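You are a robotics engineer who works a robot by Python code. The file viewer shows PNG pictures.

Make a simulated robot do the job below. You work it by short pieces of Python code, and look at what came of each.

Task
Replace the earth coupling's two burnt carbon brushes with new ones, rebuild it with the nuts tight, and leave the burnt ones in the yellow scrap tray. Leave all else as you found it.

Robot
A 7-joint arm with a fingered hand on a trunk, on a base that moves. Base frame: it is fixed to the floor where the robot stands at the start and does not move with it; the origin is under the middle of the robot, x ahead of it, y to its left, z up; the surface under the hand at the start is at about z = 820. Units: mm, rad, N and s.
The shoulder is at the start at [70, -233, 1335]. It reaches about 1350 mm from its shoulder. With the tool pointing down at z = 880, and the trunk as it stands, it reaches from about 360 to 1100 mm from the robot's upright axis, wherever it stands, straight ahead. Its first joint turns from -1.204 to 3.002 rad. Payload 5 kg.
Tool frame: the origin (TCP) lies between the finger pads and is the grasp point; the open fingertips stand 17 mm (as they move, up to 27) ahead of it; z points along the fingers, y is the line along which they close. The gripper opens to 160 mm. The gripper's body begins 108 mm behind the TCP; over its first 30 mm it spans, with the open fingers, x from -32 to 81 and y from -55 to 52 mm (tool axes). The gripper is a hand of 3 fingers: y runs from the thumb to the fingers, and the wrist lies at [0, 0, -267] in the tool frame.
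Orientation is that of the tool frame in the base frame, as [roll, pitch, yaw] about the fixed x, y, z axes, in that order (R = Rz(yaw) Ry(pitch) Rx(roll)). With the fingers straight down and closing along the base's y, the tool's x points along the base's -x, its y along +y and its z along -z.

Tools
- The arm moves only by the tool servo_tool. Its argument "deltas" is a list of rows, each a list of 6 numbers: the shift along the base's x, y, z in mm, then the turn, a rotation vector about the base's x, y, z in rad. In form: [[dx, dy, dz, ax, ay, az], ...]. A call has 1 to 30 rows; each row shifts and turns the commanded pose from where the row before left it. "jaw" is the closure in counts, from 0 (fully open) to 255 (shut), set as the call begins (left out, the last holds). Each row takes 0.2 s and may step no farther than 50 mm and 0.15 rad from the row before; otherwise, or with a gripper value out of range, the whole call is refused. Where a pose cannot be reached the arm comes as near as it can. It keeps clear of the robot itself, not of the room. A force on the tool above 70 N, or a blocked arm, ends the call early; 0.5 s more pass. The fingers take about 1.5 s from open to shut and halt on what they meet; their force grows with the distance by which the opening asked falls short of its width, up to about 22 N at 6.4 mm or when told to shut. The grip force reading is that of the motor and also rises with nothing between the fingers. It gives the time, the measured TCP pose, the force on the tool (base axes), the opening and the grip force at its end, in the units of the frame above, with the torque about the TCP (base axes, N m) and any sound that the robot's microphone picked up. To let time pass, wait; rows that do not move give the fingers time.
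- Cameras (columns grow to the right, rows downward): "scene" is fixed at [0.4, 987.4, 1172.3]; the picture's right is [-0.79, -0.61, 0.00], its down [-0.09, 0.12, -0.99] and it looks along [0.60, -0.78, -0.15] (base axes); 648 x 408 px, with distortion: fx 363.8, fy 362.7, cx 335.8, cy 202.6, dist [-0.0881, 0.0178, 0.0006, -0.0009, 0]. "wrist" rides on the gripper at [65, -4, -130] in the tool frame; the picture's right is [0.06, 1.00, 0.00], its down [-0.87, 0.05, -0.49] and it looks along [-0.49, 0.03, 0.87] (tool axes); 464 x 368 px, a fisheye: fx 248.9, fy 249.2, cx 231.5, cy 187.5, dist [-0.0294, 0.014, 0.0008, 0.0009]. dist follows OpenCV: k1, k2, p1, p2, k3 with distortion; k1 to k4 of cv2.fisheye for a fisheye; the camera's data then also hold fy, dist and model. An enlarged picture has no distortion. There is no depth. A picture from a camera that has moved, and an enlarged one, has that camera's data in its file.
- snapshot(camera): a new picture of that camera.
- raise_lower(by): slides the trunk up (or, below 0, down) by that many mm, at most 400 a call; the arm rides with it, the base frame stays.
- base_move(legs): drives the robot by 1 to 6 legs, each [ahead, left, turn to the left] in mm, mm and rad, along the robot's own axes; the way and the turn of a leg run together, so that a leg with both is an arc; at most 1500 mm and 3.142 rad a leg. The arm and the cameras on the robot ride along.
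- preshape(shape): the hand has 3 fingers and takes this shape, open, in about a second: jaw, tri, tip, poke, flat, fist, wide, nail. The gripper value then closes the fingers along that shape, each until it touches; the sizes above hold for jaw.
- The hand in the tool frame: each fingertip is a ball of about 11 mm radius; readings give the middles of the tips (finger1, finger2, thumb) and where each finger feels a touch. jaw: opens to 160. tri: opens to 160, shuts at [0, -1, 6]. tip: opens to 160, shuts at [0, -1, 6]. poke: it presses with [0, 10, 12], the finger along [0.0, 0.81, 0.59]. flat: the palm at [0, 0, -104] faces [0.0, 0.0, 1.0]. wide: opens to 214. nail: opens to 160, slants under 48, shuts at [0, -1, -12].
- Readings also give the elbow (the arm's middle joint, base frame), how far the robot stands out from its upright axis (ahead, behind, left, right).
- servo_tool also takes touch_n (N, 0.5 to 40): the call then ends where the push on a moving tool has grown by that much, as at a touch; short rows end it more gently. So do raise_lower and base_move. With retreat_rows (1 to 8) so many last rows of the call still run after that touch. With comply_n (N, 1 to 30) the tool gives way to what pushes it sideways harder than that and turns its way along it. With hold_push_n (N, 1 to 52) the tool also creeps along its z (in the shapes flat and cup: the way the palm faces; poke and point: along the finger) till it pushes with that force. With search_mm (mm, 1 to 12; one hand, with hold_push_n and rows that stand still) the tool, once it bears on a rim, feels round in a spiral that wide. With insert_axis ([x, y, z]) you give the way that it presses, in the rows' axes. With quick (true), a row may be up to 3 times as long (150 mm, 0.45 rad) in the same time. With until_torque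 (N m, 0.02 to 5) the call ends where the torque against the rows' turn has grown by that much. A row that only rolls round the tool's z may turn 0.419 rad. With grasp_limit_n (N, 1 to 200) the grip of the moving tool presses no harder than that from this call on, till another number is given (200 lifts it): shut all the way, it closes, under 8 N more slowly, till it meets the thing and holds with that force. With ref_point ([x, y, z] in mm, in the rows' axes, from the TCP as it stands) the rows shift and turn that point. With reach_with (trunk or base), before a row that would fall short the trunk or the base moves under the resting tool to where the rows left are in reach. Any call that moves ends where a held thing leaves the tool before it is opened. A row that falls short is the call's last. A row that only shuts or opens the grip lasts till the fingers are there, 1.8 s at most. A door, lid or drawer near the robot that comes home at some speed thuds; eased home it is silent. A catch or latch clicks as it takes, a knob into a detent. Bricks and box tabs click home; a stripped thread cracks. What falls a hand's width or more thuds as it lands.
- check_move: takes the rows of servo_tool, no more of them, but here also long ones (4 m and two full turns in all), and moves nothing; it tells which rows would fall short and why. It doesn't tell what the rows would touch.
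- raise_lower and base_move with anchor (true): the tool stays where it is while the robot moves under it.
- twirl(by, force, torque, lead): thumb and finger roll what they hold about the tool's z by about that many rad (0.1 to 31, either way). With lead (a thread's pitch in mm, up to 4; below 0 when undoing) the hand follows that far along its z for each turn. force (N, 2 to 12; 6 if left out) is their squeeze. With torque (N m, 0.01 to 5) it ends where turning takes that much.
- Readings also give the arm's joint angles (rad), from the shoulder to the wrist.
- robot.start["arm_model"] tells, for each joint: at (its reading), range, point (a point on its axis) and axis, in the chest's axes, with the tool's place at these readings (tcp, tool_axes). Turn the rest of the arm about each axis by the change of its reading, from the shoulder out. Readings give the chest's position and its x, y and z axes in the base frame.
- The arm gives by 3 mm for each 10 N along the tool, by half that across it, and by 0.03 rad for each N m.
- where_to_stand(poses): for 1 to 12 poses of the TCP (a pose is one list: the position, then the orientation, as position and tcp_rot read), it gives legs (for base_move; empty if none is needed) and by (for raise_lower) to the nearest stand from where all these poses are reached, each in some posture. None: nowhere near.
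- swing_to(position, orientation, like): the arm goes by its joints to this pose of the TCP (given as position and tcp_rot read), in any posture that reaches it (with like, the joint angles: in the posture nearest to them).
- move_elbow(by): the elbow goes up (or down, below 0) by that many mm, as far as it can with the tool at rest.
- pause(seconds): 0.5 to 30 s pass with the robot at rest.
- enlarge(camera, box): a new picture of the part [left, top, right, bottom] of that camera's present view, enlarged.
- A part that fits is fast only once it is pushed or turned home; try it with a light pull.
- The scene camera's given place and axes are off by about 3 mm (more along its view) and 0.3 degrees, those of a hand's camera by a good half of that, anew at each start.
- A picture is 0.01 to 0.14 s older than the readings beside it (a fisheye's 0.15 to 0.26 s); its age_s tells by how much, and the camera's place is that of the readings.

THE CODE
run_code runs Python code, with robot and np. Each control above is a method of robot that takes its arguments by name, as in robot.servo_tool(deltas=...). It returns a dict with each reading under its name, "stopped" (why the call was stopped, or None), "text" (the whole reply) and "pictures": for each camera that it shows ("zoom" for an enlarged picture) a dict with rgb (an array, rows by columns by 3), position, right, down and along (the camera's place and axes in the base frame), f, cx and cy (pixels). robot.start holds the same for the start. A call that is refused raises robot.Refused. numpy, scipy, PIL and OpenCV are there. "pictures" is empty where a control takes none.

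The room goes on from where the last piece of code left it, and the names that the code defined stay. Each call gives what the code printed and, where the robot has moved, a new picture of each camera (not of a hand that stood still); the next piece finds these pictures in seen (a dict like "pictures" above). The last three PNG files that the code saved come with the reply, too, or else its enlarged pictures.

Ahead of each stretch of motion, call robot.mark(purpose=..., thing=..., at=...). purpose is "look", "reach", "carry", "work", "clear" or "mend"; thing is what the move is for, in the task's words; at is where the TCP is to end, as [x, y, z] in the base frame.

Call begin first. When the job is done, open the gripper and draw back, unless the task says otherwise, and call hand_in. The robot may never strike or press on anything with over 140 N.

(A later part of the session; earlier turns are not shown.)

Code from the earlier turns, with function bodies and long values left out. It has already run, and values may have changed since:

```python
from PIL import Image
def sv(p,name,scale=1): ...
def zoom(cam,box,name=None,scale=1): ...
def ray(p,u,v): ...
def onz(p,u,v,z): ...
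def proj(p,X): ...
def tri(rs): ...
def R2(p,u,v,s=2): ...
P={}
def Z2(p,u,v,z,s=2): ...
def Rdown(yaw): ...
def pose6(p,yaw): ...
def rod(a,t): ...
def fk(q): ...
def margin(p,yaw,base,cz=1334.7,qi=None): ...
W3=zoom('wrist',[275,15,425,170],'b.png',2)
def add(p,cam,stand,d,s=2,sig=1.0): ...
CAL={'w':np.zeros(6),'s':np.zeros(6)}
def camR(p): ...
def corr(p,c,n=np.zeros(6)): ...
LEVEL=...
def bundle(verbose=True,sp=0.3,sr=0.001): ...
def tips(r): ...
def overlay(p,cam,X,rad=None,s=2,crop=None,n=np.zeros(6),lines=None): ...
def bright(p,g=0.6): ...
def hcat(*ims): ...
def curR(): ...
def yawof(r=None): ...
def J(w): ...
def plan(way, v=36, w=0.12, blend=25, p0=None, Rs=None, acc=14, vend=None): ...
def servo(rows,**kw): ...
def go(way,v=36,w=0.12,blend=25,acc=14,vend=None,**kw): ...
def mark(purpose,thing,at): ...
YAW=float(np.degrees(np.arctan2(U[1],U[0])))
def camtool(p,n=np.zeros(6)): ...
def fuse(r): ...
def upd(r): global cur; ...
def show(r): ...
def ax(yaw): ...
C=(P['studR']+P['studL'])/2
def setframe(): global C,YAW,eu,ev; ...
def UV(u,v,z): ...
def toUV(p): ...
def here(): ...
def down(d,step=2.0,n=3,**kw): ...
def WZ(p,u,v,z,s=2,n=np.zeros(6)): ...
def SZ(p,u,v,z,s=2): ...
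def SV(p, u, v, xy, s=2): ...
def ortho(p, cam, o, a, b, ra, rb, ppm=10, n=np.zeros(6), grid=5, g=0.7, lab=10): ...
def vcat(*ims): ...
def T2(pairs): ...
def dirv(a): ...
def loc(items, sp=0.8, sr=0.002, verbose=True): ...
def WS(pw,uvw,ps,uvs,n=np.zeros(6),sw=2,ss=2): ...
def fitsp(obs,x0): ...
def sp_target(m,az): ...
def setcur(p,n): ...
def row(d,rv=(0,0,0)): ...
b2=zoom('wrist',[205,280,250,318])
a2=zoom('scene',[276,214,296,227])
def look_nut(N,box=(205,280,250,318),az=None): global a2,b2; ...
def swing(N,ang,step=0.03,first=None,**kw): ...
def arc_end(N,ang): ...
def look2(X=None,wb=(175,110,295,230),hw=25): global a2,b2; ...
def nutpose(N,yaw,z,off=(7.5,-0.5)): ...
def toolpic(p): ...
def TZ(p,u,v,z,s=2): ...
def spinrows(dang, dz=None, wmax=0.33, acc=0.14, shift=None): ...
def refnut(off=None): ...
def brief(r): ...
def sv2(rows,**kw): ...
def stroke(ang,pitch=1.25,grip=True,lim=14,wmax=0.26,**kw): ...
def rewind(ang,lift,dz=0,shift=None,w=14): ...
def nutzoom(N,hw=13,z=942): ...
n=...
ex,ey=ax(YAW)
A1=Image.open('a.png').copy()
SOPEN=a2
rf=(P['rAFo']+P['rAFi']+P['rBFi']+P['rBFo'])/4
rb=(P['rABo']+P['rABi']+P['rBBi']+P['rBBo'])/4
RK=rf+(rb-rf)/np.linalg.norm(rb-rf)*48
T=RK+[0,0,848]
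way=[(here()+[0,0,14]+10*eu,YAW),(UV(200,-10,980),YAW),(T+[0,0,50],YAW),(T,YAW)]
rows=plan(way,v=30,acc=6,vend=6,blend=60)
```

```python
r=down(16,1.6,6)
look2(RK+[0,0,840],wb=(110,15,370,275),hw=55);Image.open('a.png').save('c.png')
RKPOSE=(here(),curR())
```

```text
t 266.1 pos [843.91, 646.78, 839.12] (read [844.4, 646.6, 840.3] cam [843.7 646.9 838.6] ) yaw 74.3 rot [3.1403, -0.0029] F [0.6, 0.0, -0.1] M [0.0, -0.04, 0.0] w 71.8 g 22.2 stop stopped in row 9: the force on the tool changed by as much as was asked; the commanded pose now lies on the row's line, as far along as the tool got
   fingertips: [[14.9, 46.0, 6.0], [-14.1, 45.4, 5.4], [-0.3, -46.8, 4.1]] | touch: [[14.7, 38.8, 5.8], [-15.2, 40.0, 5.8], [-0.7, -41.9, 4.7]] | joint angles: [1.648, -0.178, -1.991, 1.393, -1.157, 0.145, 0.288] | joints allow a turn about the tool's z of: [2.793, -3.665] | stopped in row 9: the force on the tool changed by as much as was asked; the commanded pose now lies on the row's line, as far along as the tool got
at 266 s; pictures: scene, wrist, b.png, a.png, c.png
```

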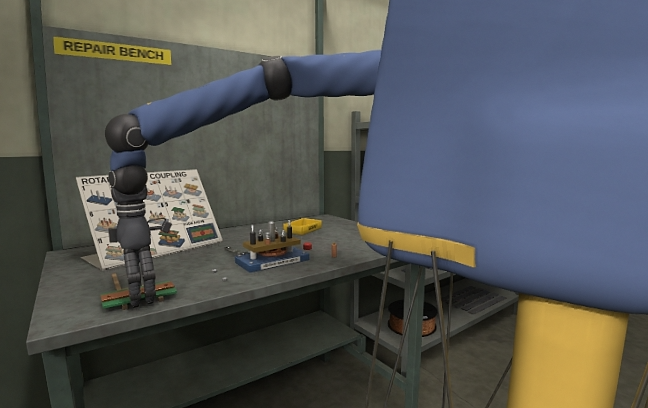

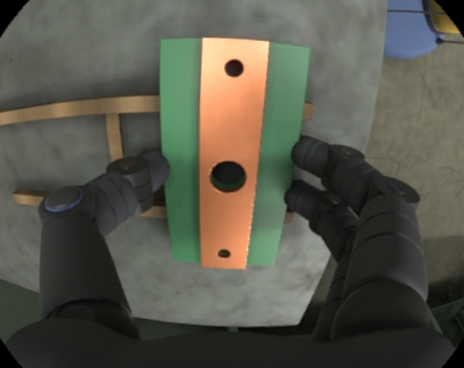

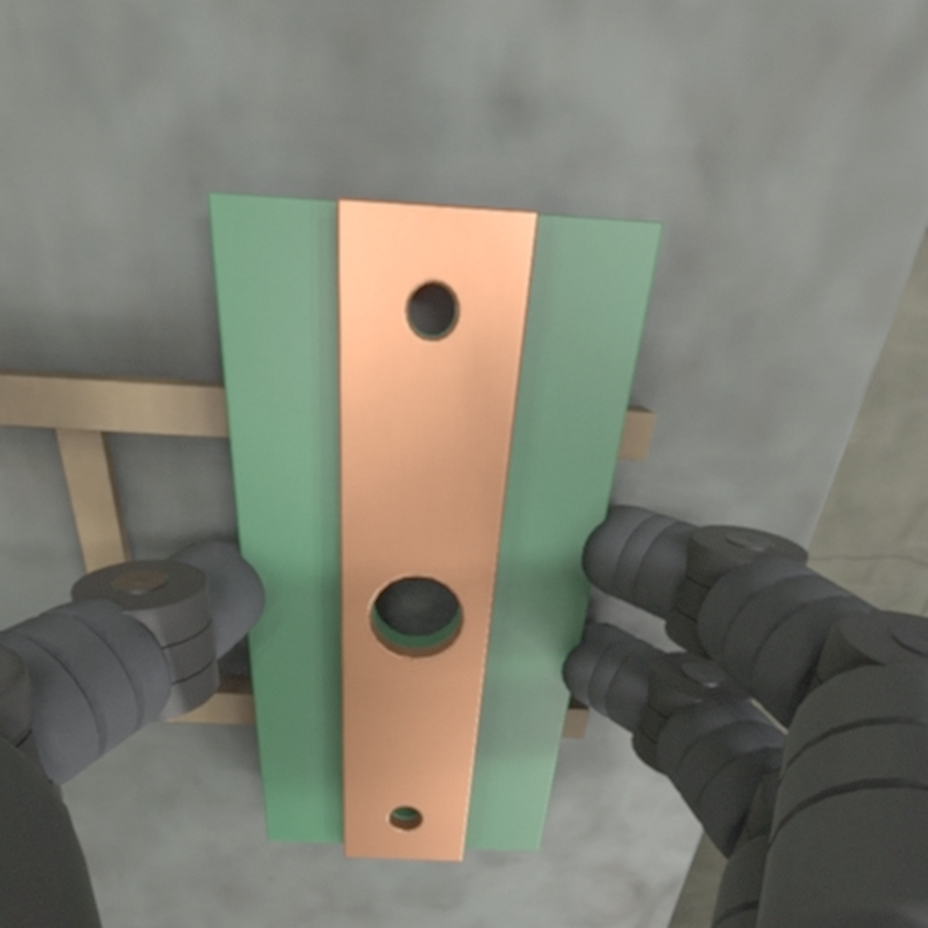

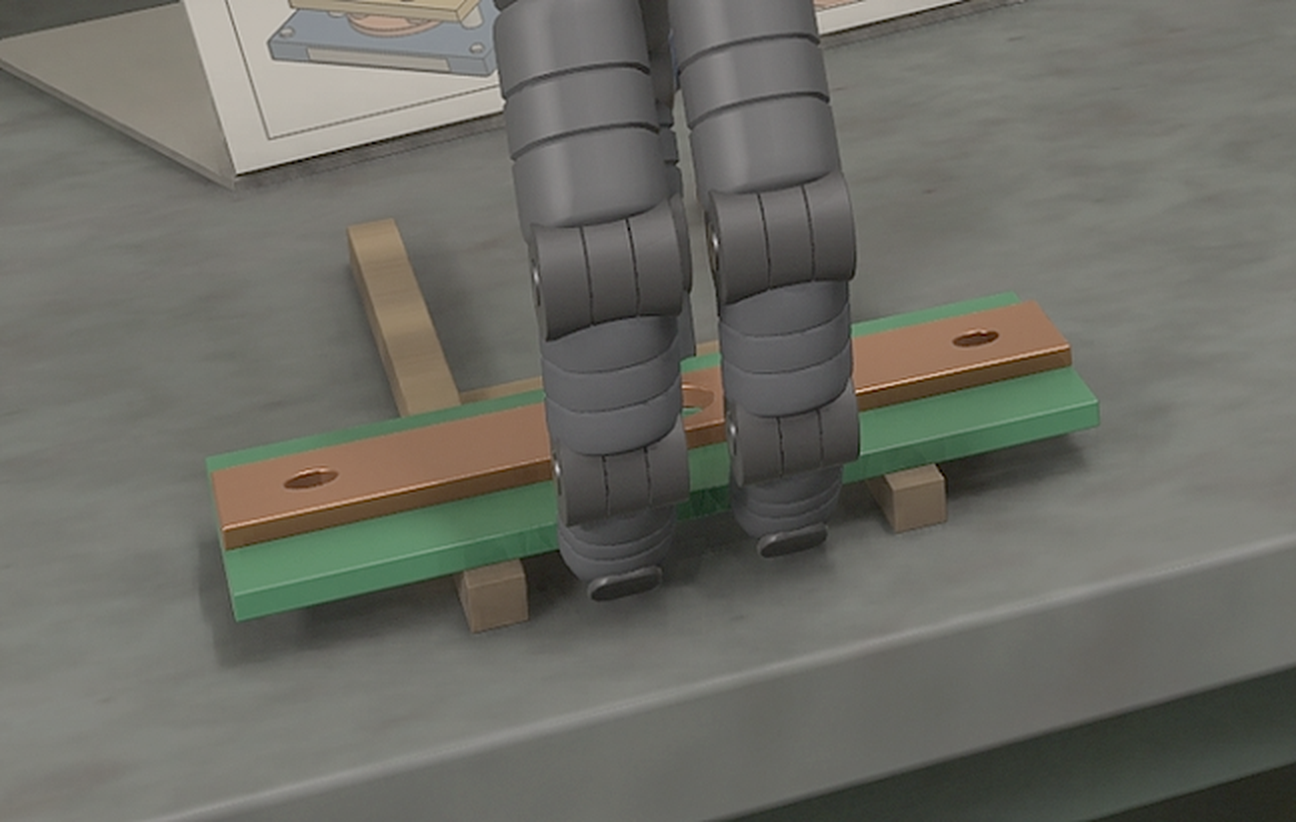

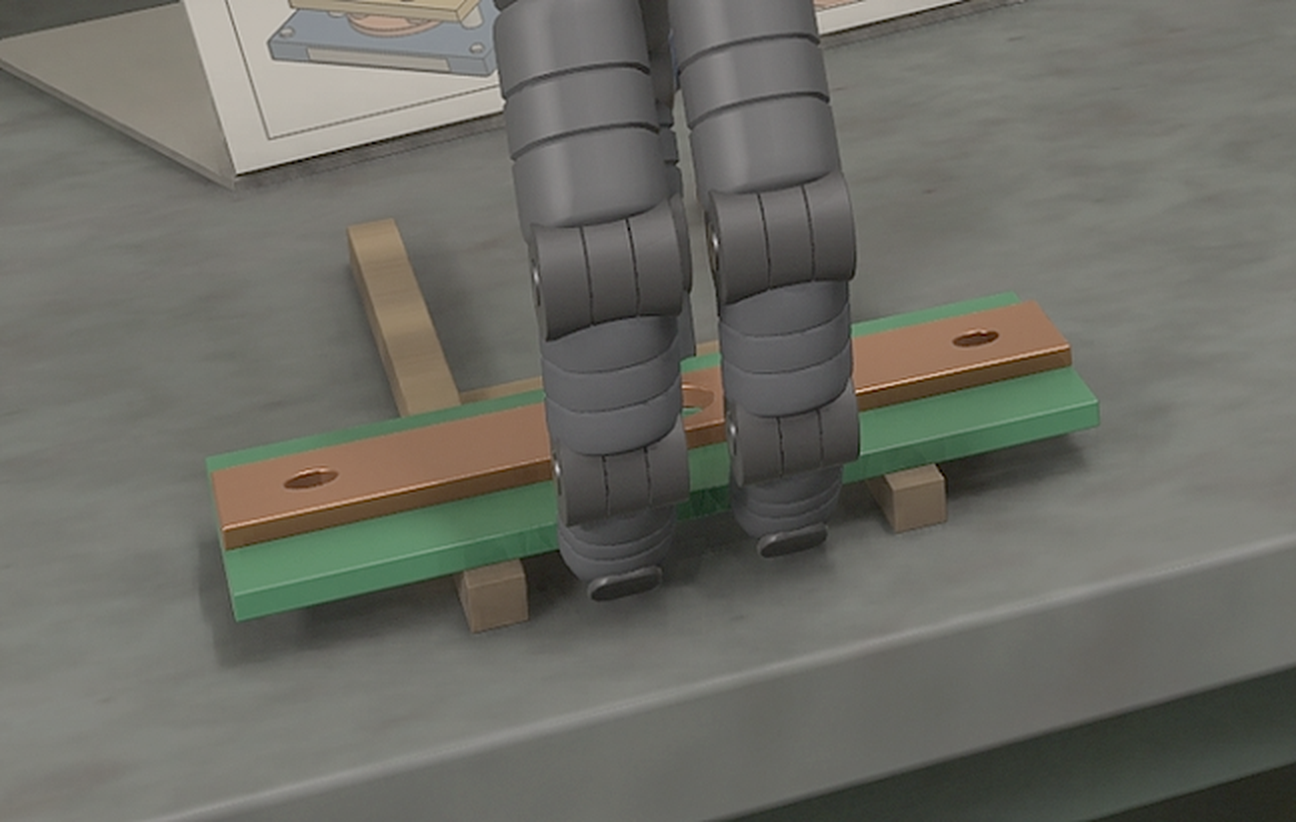

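```python
mark('clear','green plate and copper bar',here()+[0,0,40])
r=servo([[0]*6],jaw=J(90))
WRK=zoom('wrist',(110,15,370,275));sv(bright(WRK),'b.png',1.5)
p=SOPEN
def cyl(p,uL,uR,vfront,z,s=2):
    # upright cylinder standing on the plane z: centre from its side edges and its nearest foot point
    f=SZ(p,(uL+uR)/2,vfront,z,s);o=corr(p,CAL['s'])['position'];d=f-o;d[2]=0;d/=np.linalg.norm(d)
    R=(SV(p,uR,vfront,f,s)[0]-SV(p,uL,vfront,f,s)[0])/2
    return toUV(f+R*d),round(R,2)
print('FL',cyl(p,567,646,696,886.2),'FR',cyl(p,791,866,656,886.2),'BL',cyl(p,468,543,648,886.2),'spL',cyl(p,357,433,698,886.2),'spR',cyl(p,886,957,608,886.2))
S6=zoom('scene',[243,216,299,251]);sv(bright(S6),'a.png',2)
```

```text
t 267.6 pos [844.05, 648.46, 838.89] (read [844.6, 647.3, 838.3] cam [843.8 649.  839.1] ) yaw 74.2 rot [3.1404, -0.0027] F [0.2, -0.1, 0.0] M [0.03, 0.0, 0.02] w 90.2 g 0.0 stop None
   mean force: [0.46, 0.17, 0.12] | fingertips: [[15.5, 55.1, 5.5], [-15.0, 57.3, 6.3], [0.2, -57.1, 5.0]] | touch: [-, [-17.8, 59.2, 19.4], -] | joint angles: [1.646, -0.18, -1.991, 1.389, -1.157, 0.147, 0.286] | joints allow a turn about the tool's z of: [2.793, -3.665]
FL (array([ 25.75, -23.64, 886.2 ]), np.float64(7.98)) FR (array([-26.59, -22.87, 886.2 ]), np.float64(7.86)) BL (array([ 25.98,  24.1 , 886.2 ]), np.float64(7.82)) spL (array([ 61.8 ,   0.59, 886.2 ]), np.float64(7.6)) spR (array([-62.78,   0.94, 886.2 ]), np.float64(7.74))
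at 268 s; pictures: scene, wrist, b.png, a.png
```

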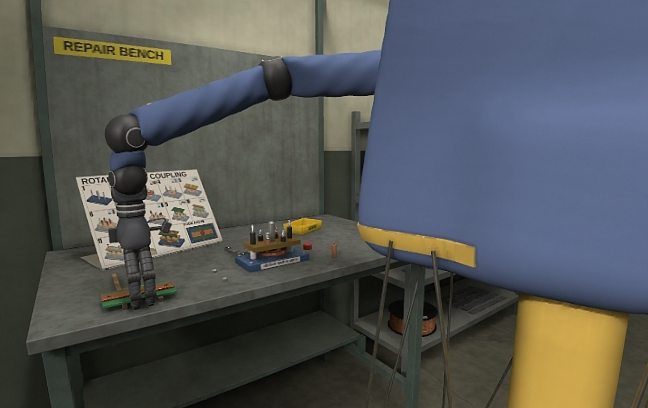

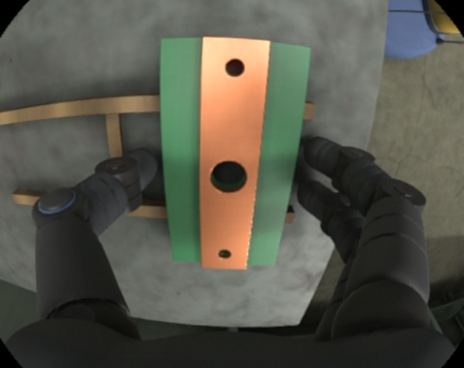

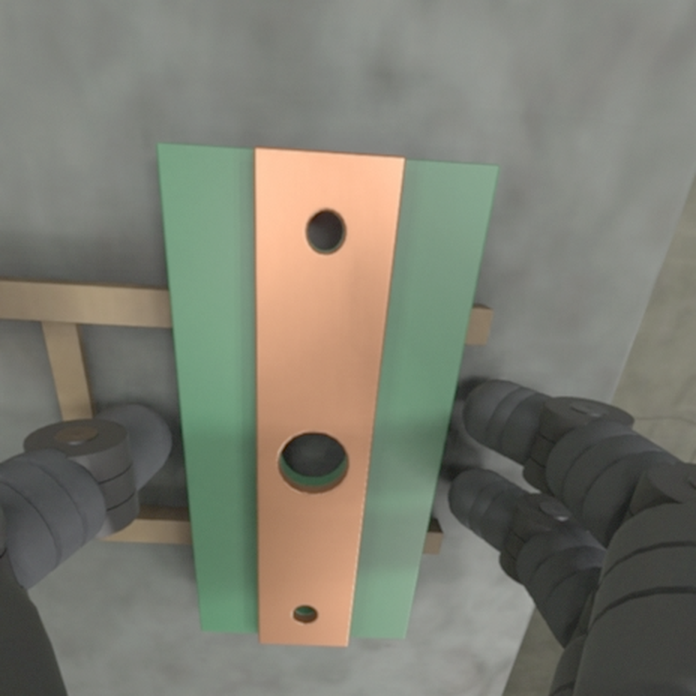

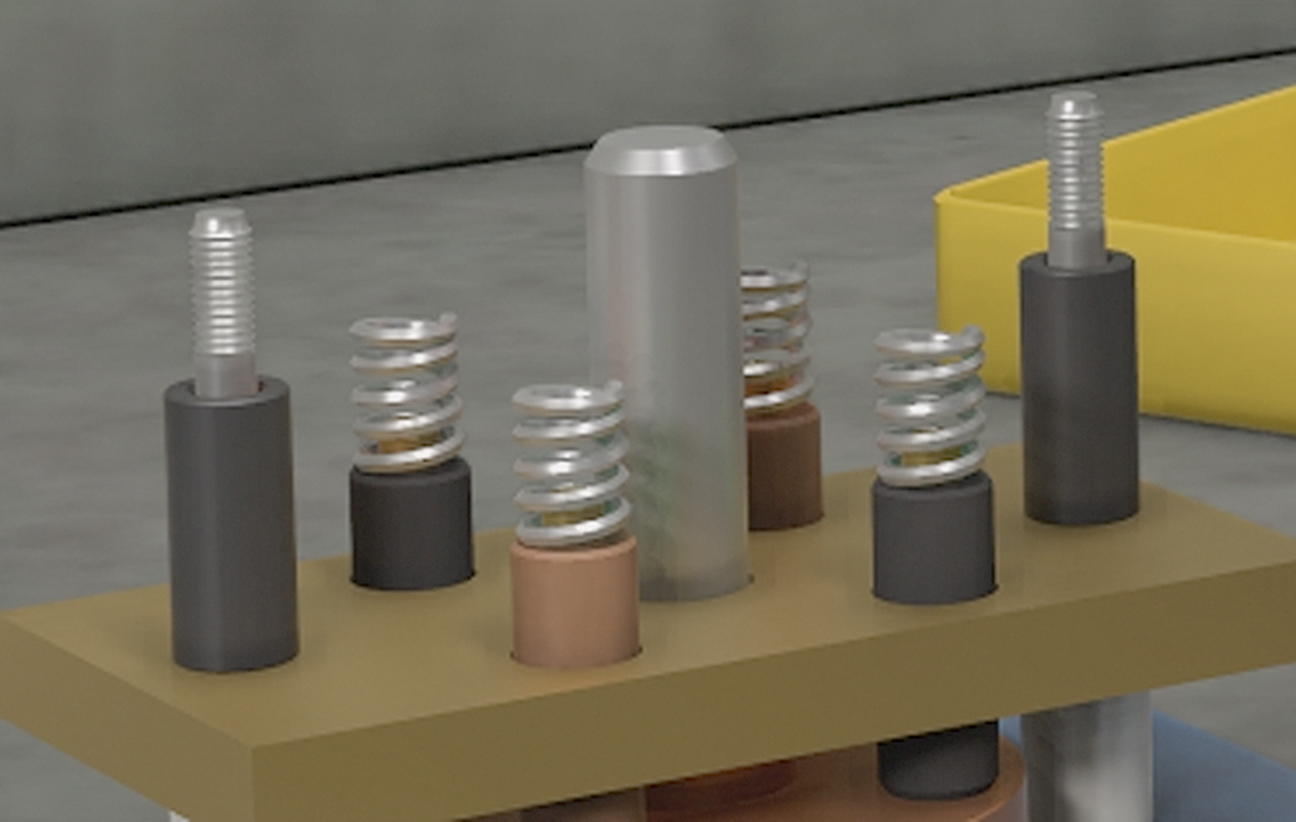

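```python
print([SV(S6,u,v,UV(-26,-23.5,0)) for u,v in [(873,480),(993,480),(874,343),(985,343),(875,592)]])
def handcaps(shape,yt,y1,y2):
    # capsules (x,y,height over ball centre of the fingers, radius)
    if shape=='jaw': th=[(0,0.7),(15.7,20.4),(38,57),(20,115)];fi=[(0,0),(19.5,18.6),(34,58),(20,115)]
    else: th=[(0,1),(25,6),(43,42),(20,97)];fi=[(0,0),(27.5,6),(47,42),(20,97)]
    S=[]
    for x,y,sg,ch,rr in [(0,yt,-1,th,[11,12.3,13.5,13]),(15,y1,1,fi,[10.2,11,12,12]),(-15,y2,1,fi,[10.2,11,12,12])]:
        for i in range(3):
            for t in np.linspace(0,1,7):
                S.append([x,y+sg*(ch[i][0]*(1-t)+ch[i+1][0]*t),ch[i][1]*(1-t)+ch[i+1][1]*t,rr[i]*(1-t)+rr[i+1]*t])
    return np.array(S)
def obst(skip):
    O=[(0,0,10,945)]+[(u,0,8,922) for u in(62,-62)]+[(u,0,4,944.2) for u in(62,-62)]
    for u in(26,-26):
        for v in(23.5,-23.5):
            if (u,v)!=skip: O+=[(u,v,7.5,922.5),(u,v,8,902.2)]
    return np.array(O)
def clear(shape,tgt,off,yaw,zb,w,y2=None):
    ex,ey=ax(yaw);h=(w+22)/2
    S=handcaps(shape,-h-.5,h-.5,h-.5 if y2 is None else y2)
    W=np.outer(S[:,0]-off[0],ex)+np.outer(S[:,1]-off[1],ey);u=W@eu+tgt[0];v=W@ev+tgt[1];z=S[:,2]+zb
    O=obst(tgt);dh=np.maximum(np.hypot(u[:,None]-O[:,0],v[:,None]-O[:,1])-O[:,2],0);dz=np.maximum(z[:,None]-O[:,3],0)
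    return (np.hypot(dh,dz)-S[:,3:4]).min()
for shape in ['jaw','nail']:
  for nm,off,w in [('3pt',(0,3),17),('B1',(7.5,-.5),19),('B2',(-7.5,-.5),19)]:
    for zb in [899.7,914]:
        c=[(round(min(clear(shape,(-26,-23.5),off,y,zb,w),clear(shape,(-26,-23.5),off,y,zb,8,4 if nm=='B1' else None)),1),y) for y in range(-180,180,3)]
        c=sorted(c,reverse=True);best=[]
        for a_ in c:
            if all(abs((a_[1]-q[1]+180)%360-180)>25 for q in best): best.append(a_)
        print(shape,nm,zb,[(float(a_),y) for a_,y in best[:4]])
```

```text
[array([ -7.38, 900.96]), array([  8.33, 900.4 ]), array([ -6.84, 919.48]), array([  7.65, 919.  ]), array([ -7.45, 885.73])]
jaw 3pt 899.7 [(1.4, 48), (-3.1, -162), (-4.9, 93), (-5.6, 153)]
jaw 3pt 914 [(3.2, 48), (-0.3, -162), (-1.8, 87), (-3.5, 156)]
jaw B1 899.7 [(-3.6, 45), (-3.9, 141), (-4.2, -153), (-5.0, -99)]
jaw B1 914 [(1.4, 156), (-0.7, -153), (-1.4, 51), (-3.6, -102)]
jaw B2 899.7 [(0.5, 60), (-4.6, 105), (-4.9, -171), (-5.1, 9)]
jaw B2 914 [(3.8, 63), (-0.3, 6), (-1.1, 99), (-1.3, -171)]
nail 3pt 899.7 [(1.1, 48), (-4.5, -162), (-4.9, 93), (-6.3, -57)]
nail 3pt 914 [(1.2, 48), (-4.3, -162), (-4.8, 93), (-6.3, -57)]
nail B1 899.7 [(-4.3, 45), (-4.4, -153), (-5.0, 138), (-5.7, -99)]
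nail B1 914 [(-4.2, 45), (-4.4, -153), (-5.0, 138), (-5.5, -99)]
nail B2 899.7 [(-0.1, 57), (-4.0, 105), (-6.1, -171), (-6.3, -69)]
nail B2 914 [(-0.1, 57), (-4.0, 105), (-5.6, -171), (-6.2, 9)]
at 268 s; pictures: none, as the robot has not moved
```

```python
def tpose(X,yaw,z,off):
    ex,ey=ax(yaw);return np.r_[(np.array(X)-off[0]*ex-off[1]*ey)[:2],z]
for y in (44,46,48,50,52): print(y,[round(clear('jaw',(-26,-23.5),(0,4),y,zb,13),1) for zb in (899.7,915)],round(clear('jaw',(-26,-23.5),(0,4),y,899.7,15),1))
FR=UV(-26,-23.5,0);BL=UV(26,23.5,0);Y1=48
r=go([(here()+[0,0,50],YAW)],v=22,acc=10)
r=upd(robot.preshape(shape='jaw'))
T=tpose(FR,Y1,970,(0,4))
mark('reach','front spring',T-[0,0,49])
r=go([(UV(300,-60,985),68),(UV(40,-35,1000),Y1),(T,Y1)],blend=60,vend=9,jaw=J(13))
look2(UV(0,0,930),wb=(130,60,340,270),hw=45)
```

```text
44 [np.float64(-1.1), np.float64(1.8)] -1.1
46 [np.float64(0.2), np.float64(2.8)] 0.2
48 [np.float64(1.4), np.float64(3.7)] 1.4
50 [np.float64(0.0), np.float64(4.0)] -0.0
52 [np.float64(-1.3), np.float64(3.1)] -1.4
t 268.9 pos [844.23, 646.95, 889.19] (read [846.2, 647.3, 889.5] cam [843.4 646.8 889.1] ) yaw 74.3 rot [3.1413, -0.0025] F [0.4, -0.2, -0.3] M [0.0, 0.01, 0.02] w 90.0 g 0.1 stop None
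   fingertips: [[15.5, 55.1, 5.5], [-15.3, 55.5, 5.6], [0.2, -57.1, 5.0]] | joint angles: [1.7, -0.162, -1.944, 1.424, -1.199, 0.178, 0.3] | joints allow a turn about the tool's z of: [2.793, -3.665]
t 274.1 pos [781.81, 234.31, 969.0] (read [782.8, 234.8, 969.6] cam [781.4 234.1 968.7] ) yaw 48.2 rot [3.1412, -0.0007] F [0.5, -0.3, 0.0] M [0.02, 0.03, 0.01] w 11.7 g 0.0 stop None
   fingertips: [[14.9, 16.7, 6.4], [-14.9, 16.5, 6.7], [-0.2, -17.8, 5.0]] | joint angles: [1.888, 0.578, -2.007, 2.122, -1.216, 0.089, 0.66] | joints allow a turn about the tool's z of: [2.269, -3.665]
at 274 s; pictures: scene, wrist, b.png, a.png
```

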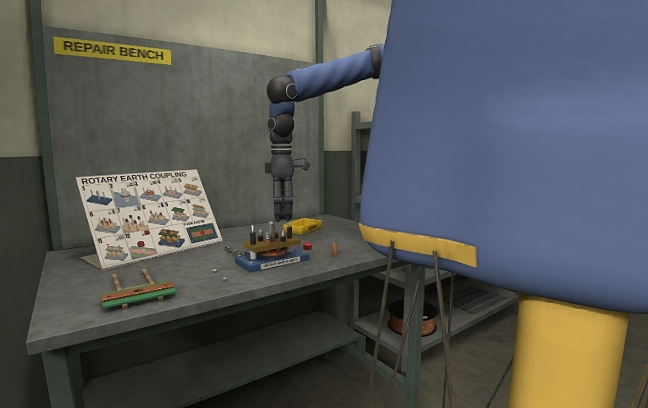

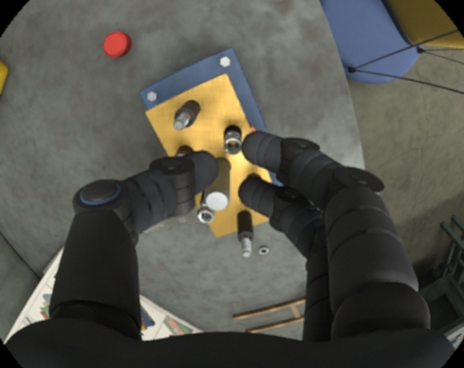

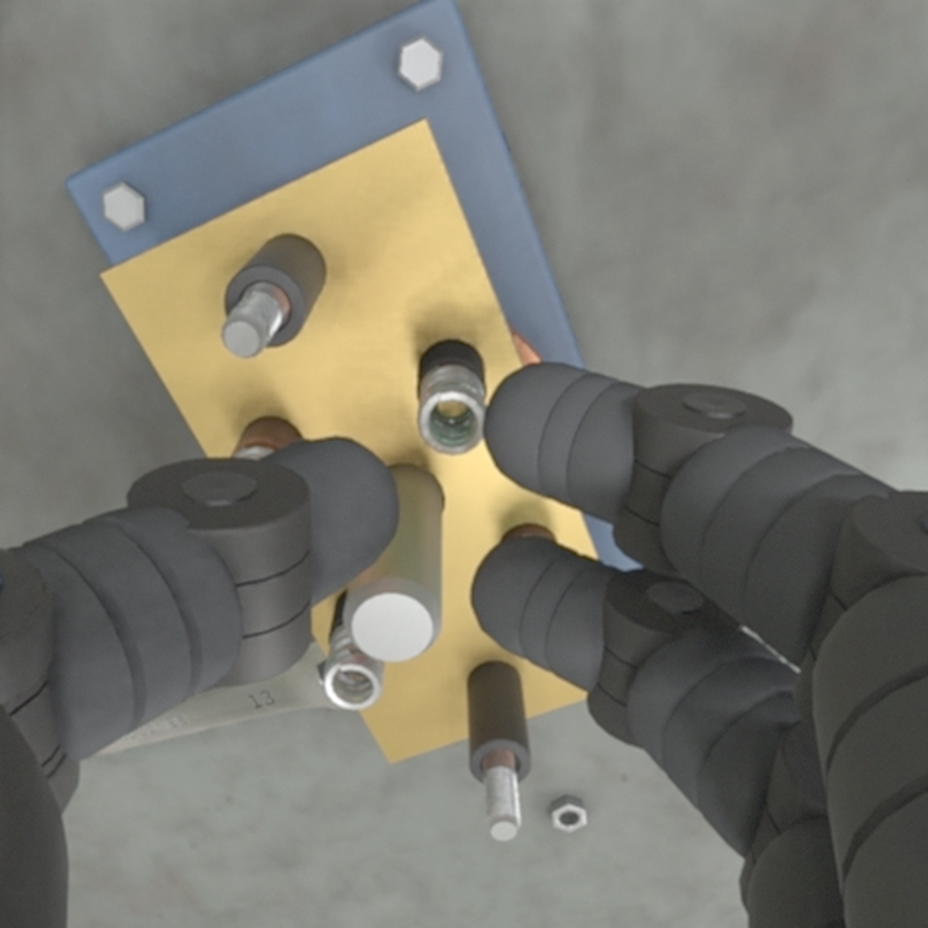

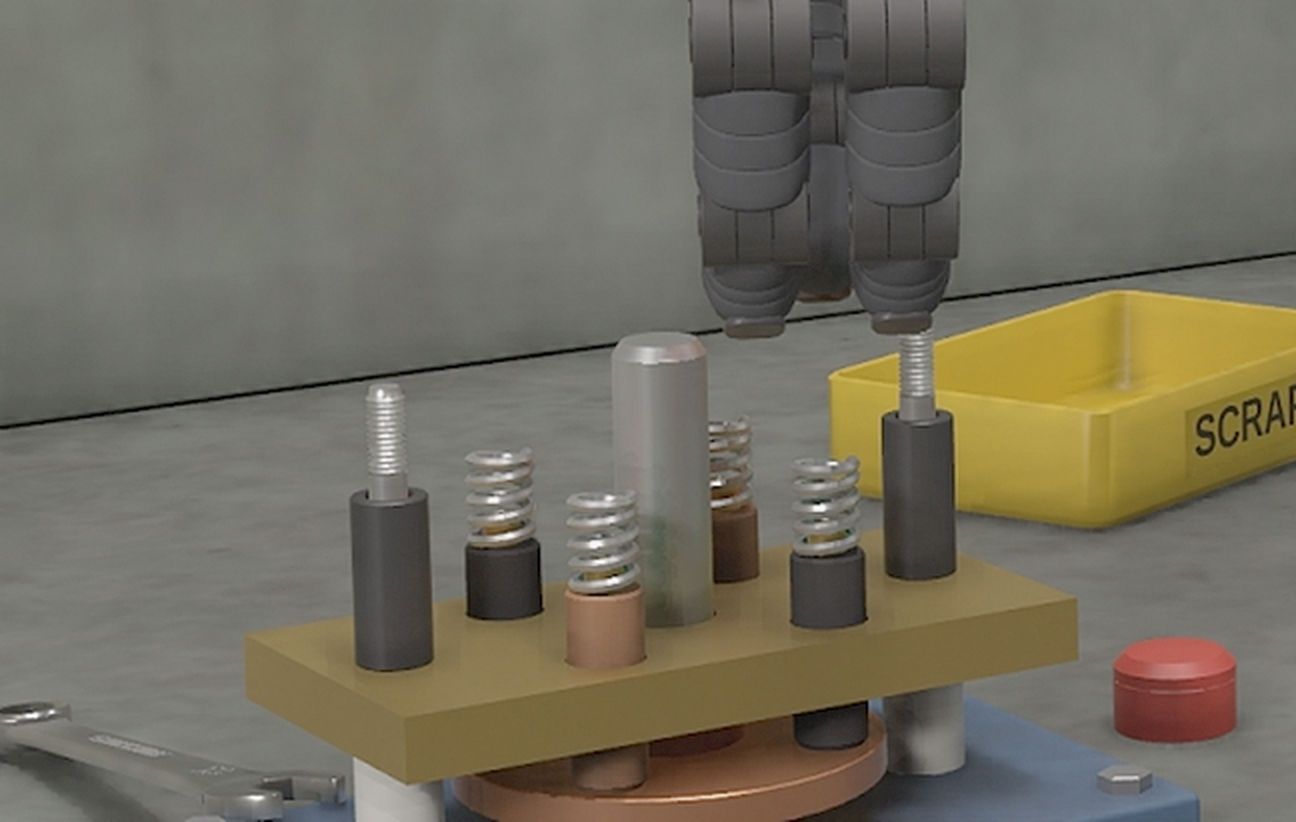

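```python
add(b2,'w',8,{'shaft':(392,626),'amberBR':(100,274),'amberFR':(426,119),'amberBL':(390,763),'studR':(243,338),'studL':(503,830),'boltFR':(420,63),'boltBR':(124,206),'sFR':(451,420),'sBL':(352,681)})
add(S6,'s',None,{'shaft':(661,137),'sFR':(929,338),'sBL':(404,327),'studL':(220,214),'studR':(1074,98)},sig=2)
LEVEL[5]=['amberFR','amberFL','amberBR','amberBL']
NZ=bundle(False,sp=1.0,sr=0.004);setframe();print(CAL['w']*[1,1,1,1e3,1e3,1e3],NZ[8]*[1,1,1,1e3,1e3,1e3],C,YAW)
for k in ['shaft','sFR','sBL','amberBR','amberBL','amberFR','amberFL','studL','studR','b1top']: print(k,toUV(P[k]))
NR=np.r_[P['studR'][:2],0];NL=np.r_[P['studL'][:2],0]
setcur(b2,NZ[8]);print(here(),'spring in tool',TZ(b2,451,420,here()[2]-P['sFR'][2]))
```

```text
[ 1.59  1.1  -1.62 -0.39 -0.1   1.38] [-0.17  0.89  0.43  0.75  0.67 -0.23] [809.67 256.49 944.11] 74.43153945663127
shaft [ -0.11   0.08 946.14]
sFR [-26.46 -23.82 919.79]
sBL [ 25.92  24.06 919.4 ]
amberBR [-77.99  40.6  886.01]
amberBL [ 78.47  39.68 886.01]
amberFR [-78.14 -39.98 885.97]
amberFL [ 77.87 -40.21 886.04]
studL [ 62.04  -0.   944.09]
studR [-62.04  -0.   944.13]
b1top [-181.6   -73.71  868.29]
[781.14 235.07 969.19] spring in tool [-0.66  2.63 49.4 ]
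at 274 s; pictures: none, as the robot has not moved
```

```python
FR=UV(-26.3,-23.9,0);BL=UV(26.1,24.0,0);O3=(0,4.0)
r=go([(tpose(FR,49,940,O3),49)],v=12,acc=7,vend=6)
look2(FR+[0,0,915],wb=(180,115,290,225),hw=28)
```

```text
t 275.2 pos [782.78, 235.09, 940.01] (read [784.0, 234.6, 940.4] cam [782.3 235.3 939.8] ) yaw 48.7 rot [-3.1372, -0.0048] F [0.0, 0.2, 0.3] M [-0.01, 0.02, -0.02] w 11.7 g 0.1 stop None
   fingertips: [[14.9, 16.7, 6.4], [-14.9, 16.5, 6.7], [-0.2, -17.8, 5.0]] | joint angles: [1.847, 0.569, -2.023, 2.107, -1.206, 0.044, 0.642] | joints allow a turn about the tool's z of: [2.269, -3.665]
at 275 s; pictures: scene, wrist, b.png, a.png
```

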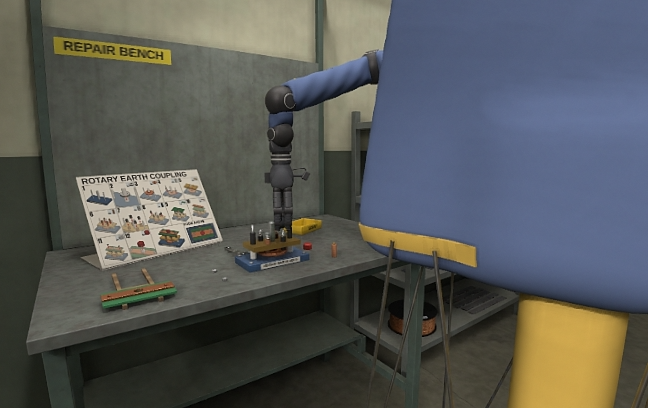

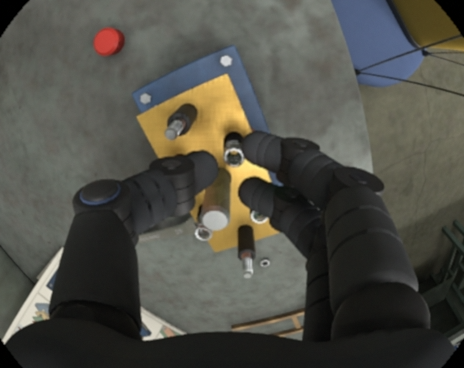

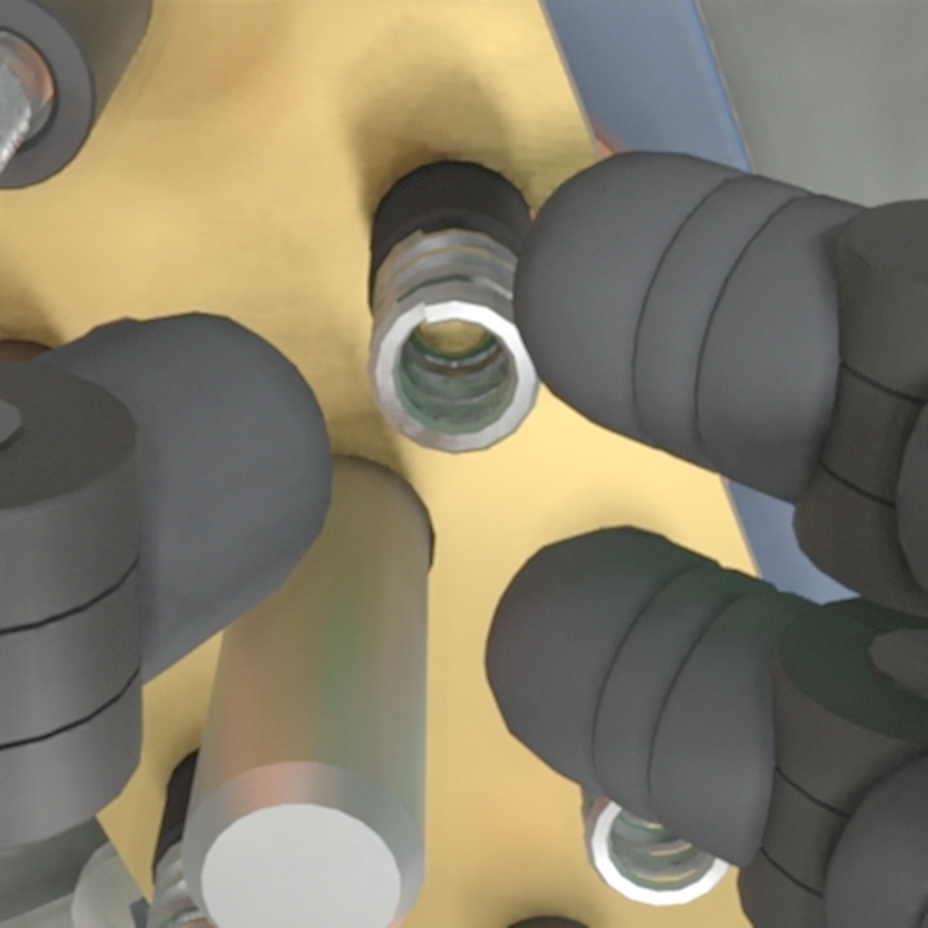

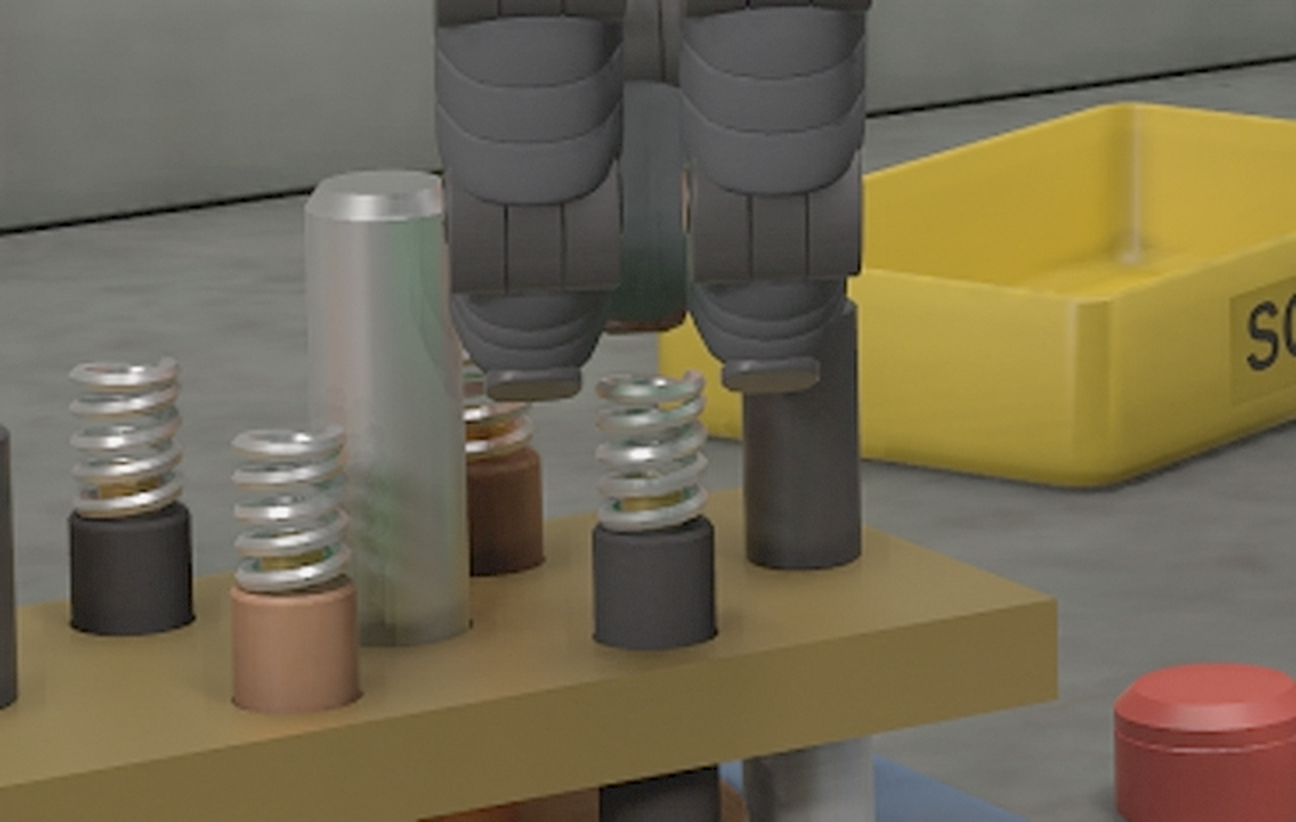

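```python
s=TZ(b2,456,376,here()[2]-919.8);print(s)
ex,ey=ax(yawof())
d=(s[1]-4.0)*ey;print(d)
r=servo([row(d+[0,0,-3])]+[[0,0,-3.4,0,0,0]]*5,touch_n=4)
look2(FR+[0,0,915],wb=(180,115,290,225),hw=28);Image.open('b.png').save('c.png')
```

```text
[ 1.52  3.32 20.21]
[ 0.51 -0.45 -0.  ]
t 276.9 pos [784.64, 236.33, 920.57] (read [785.6, 236.0, 921.2] cam [784.2 236.5 920.3] ) yaw 48.7 rot [-3.1371, -0.0031] F [-0.2, 0.0, 0.0] M [0.0, 0.0, 0.01] w 11.7 g 0.1 stop None
   fingertips: [[14.9, 16.7, 6.4], [-14.9, 16.5, 6.7], [-0.2, -17.8, 5.0]] | joint angles: [1.819, 0.565, -2.032, 2.094, -1.194, 0.016, 0.634] | joints allow a turn about the tool's z of: [2.443, -3.665]
at 277 s; pictures: scene, wrist, b.png, a.png, c.png
```

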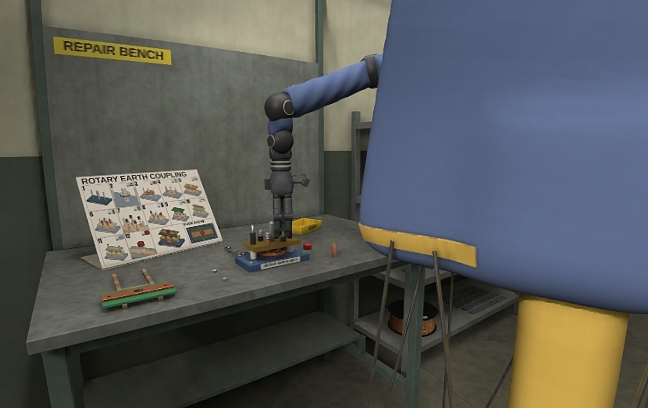

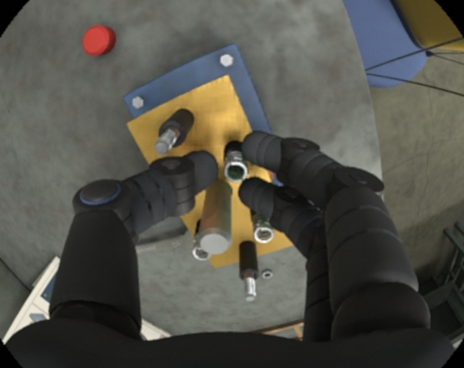

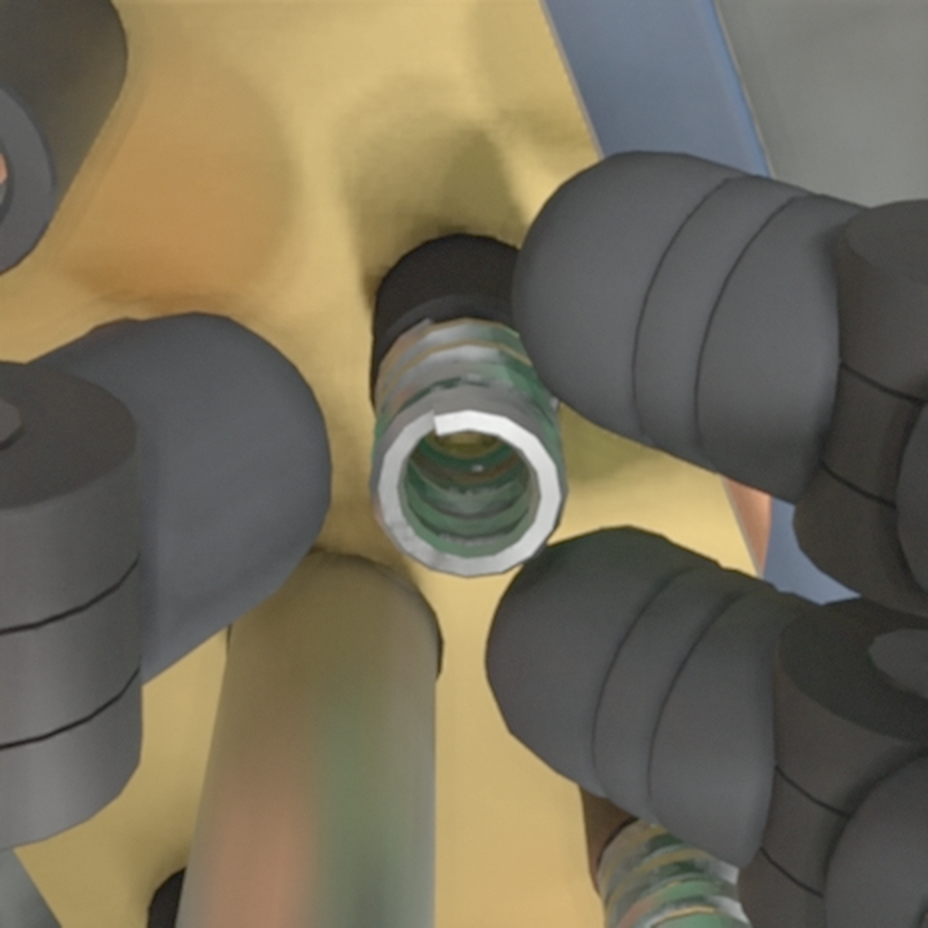

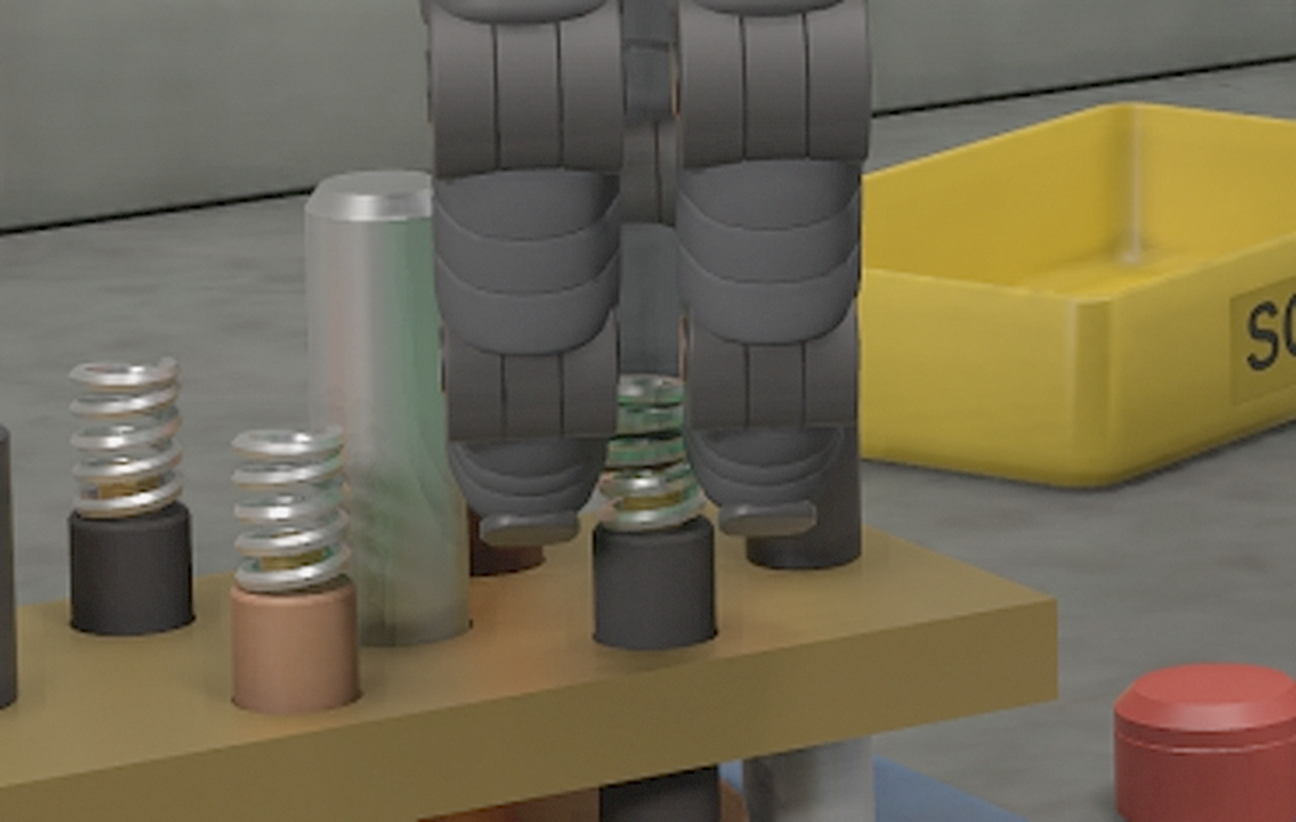

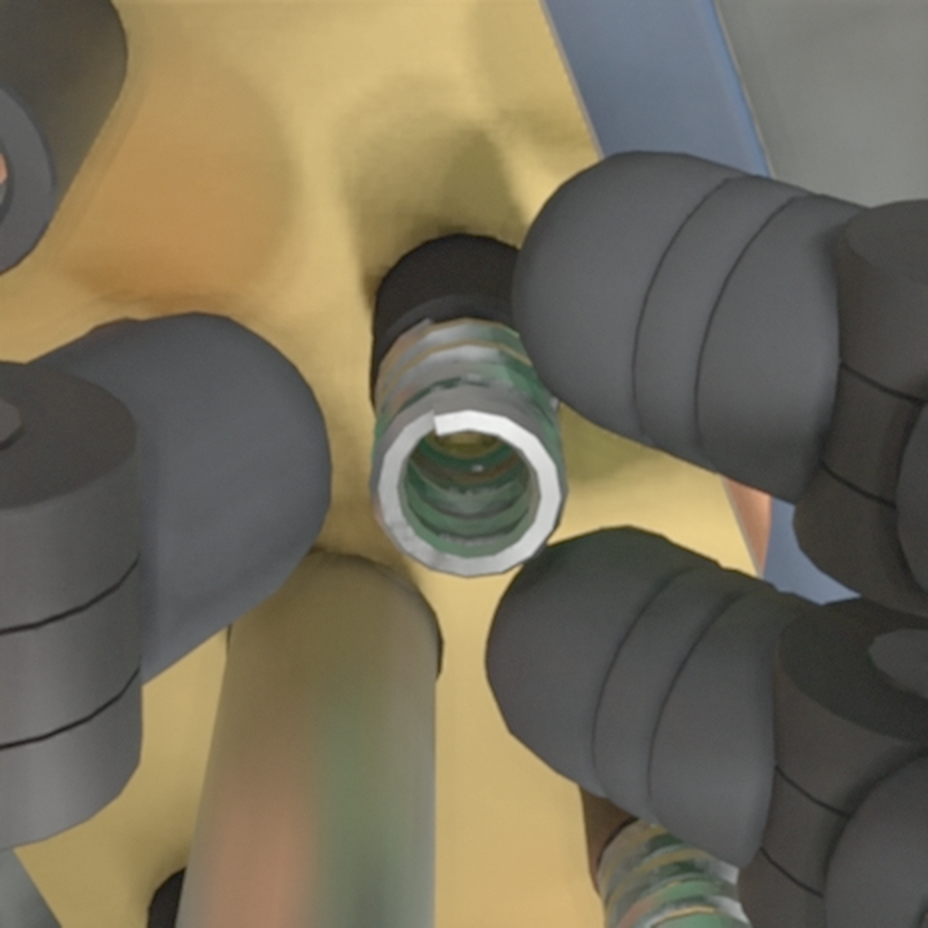

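```python
print(TZ(b2,469,492,here()[2]-919.8))
SPRPOSE1=(here(),yawof());SPRIMG1=b2
r=servo([[0]*6]*2,jaw=255,grasp_limit_n=4)
look2(FR+[0,0,915],wb=(180,115,290,225),hw=28)
```

```text
[0.48 4.15 0.77]
t 278.1 pos [784.72, 236.35, 920.67] (read [785.7, 236.0, 921.2] cam [784.3 236.5 920.4] ) yaw 48.7 rot [-3.137, -0.0022] F [1.0, -0.1, 0.1] M [0.0, 0.01, 0.03] w 0.9 g 3.1 stop None
   mean force: [0.01, -0.17, 0.2] | fingertips: [[15.1, 12.0, 7.7], [-14.4, 9.3, 6.4], [0.3, -12.0, 5.0]] | touch: [[7.6, 7.2, 5.8], [-6.3, 8.5, 6.8], [2.4, -2.7, 5.5]] | joint angles: [1.819, 0.565, -2.032, 2.094, -1.194, 0.014, 0.634] | joints allow a turn about the tool's z of: [2.443, -3.665]
at 278 s; pictures: scene, wrist, b.png, a.png
```

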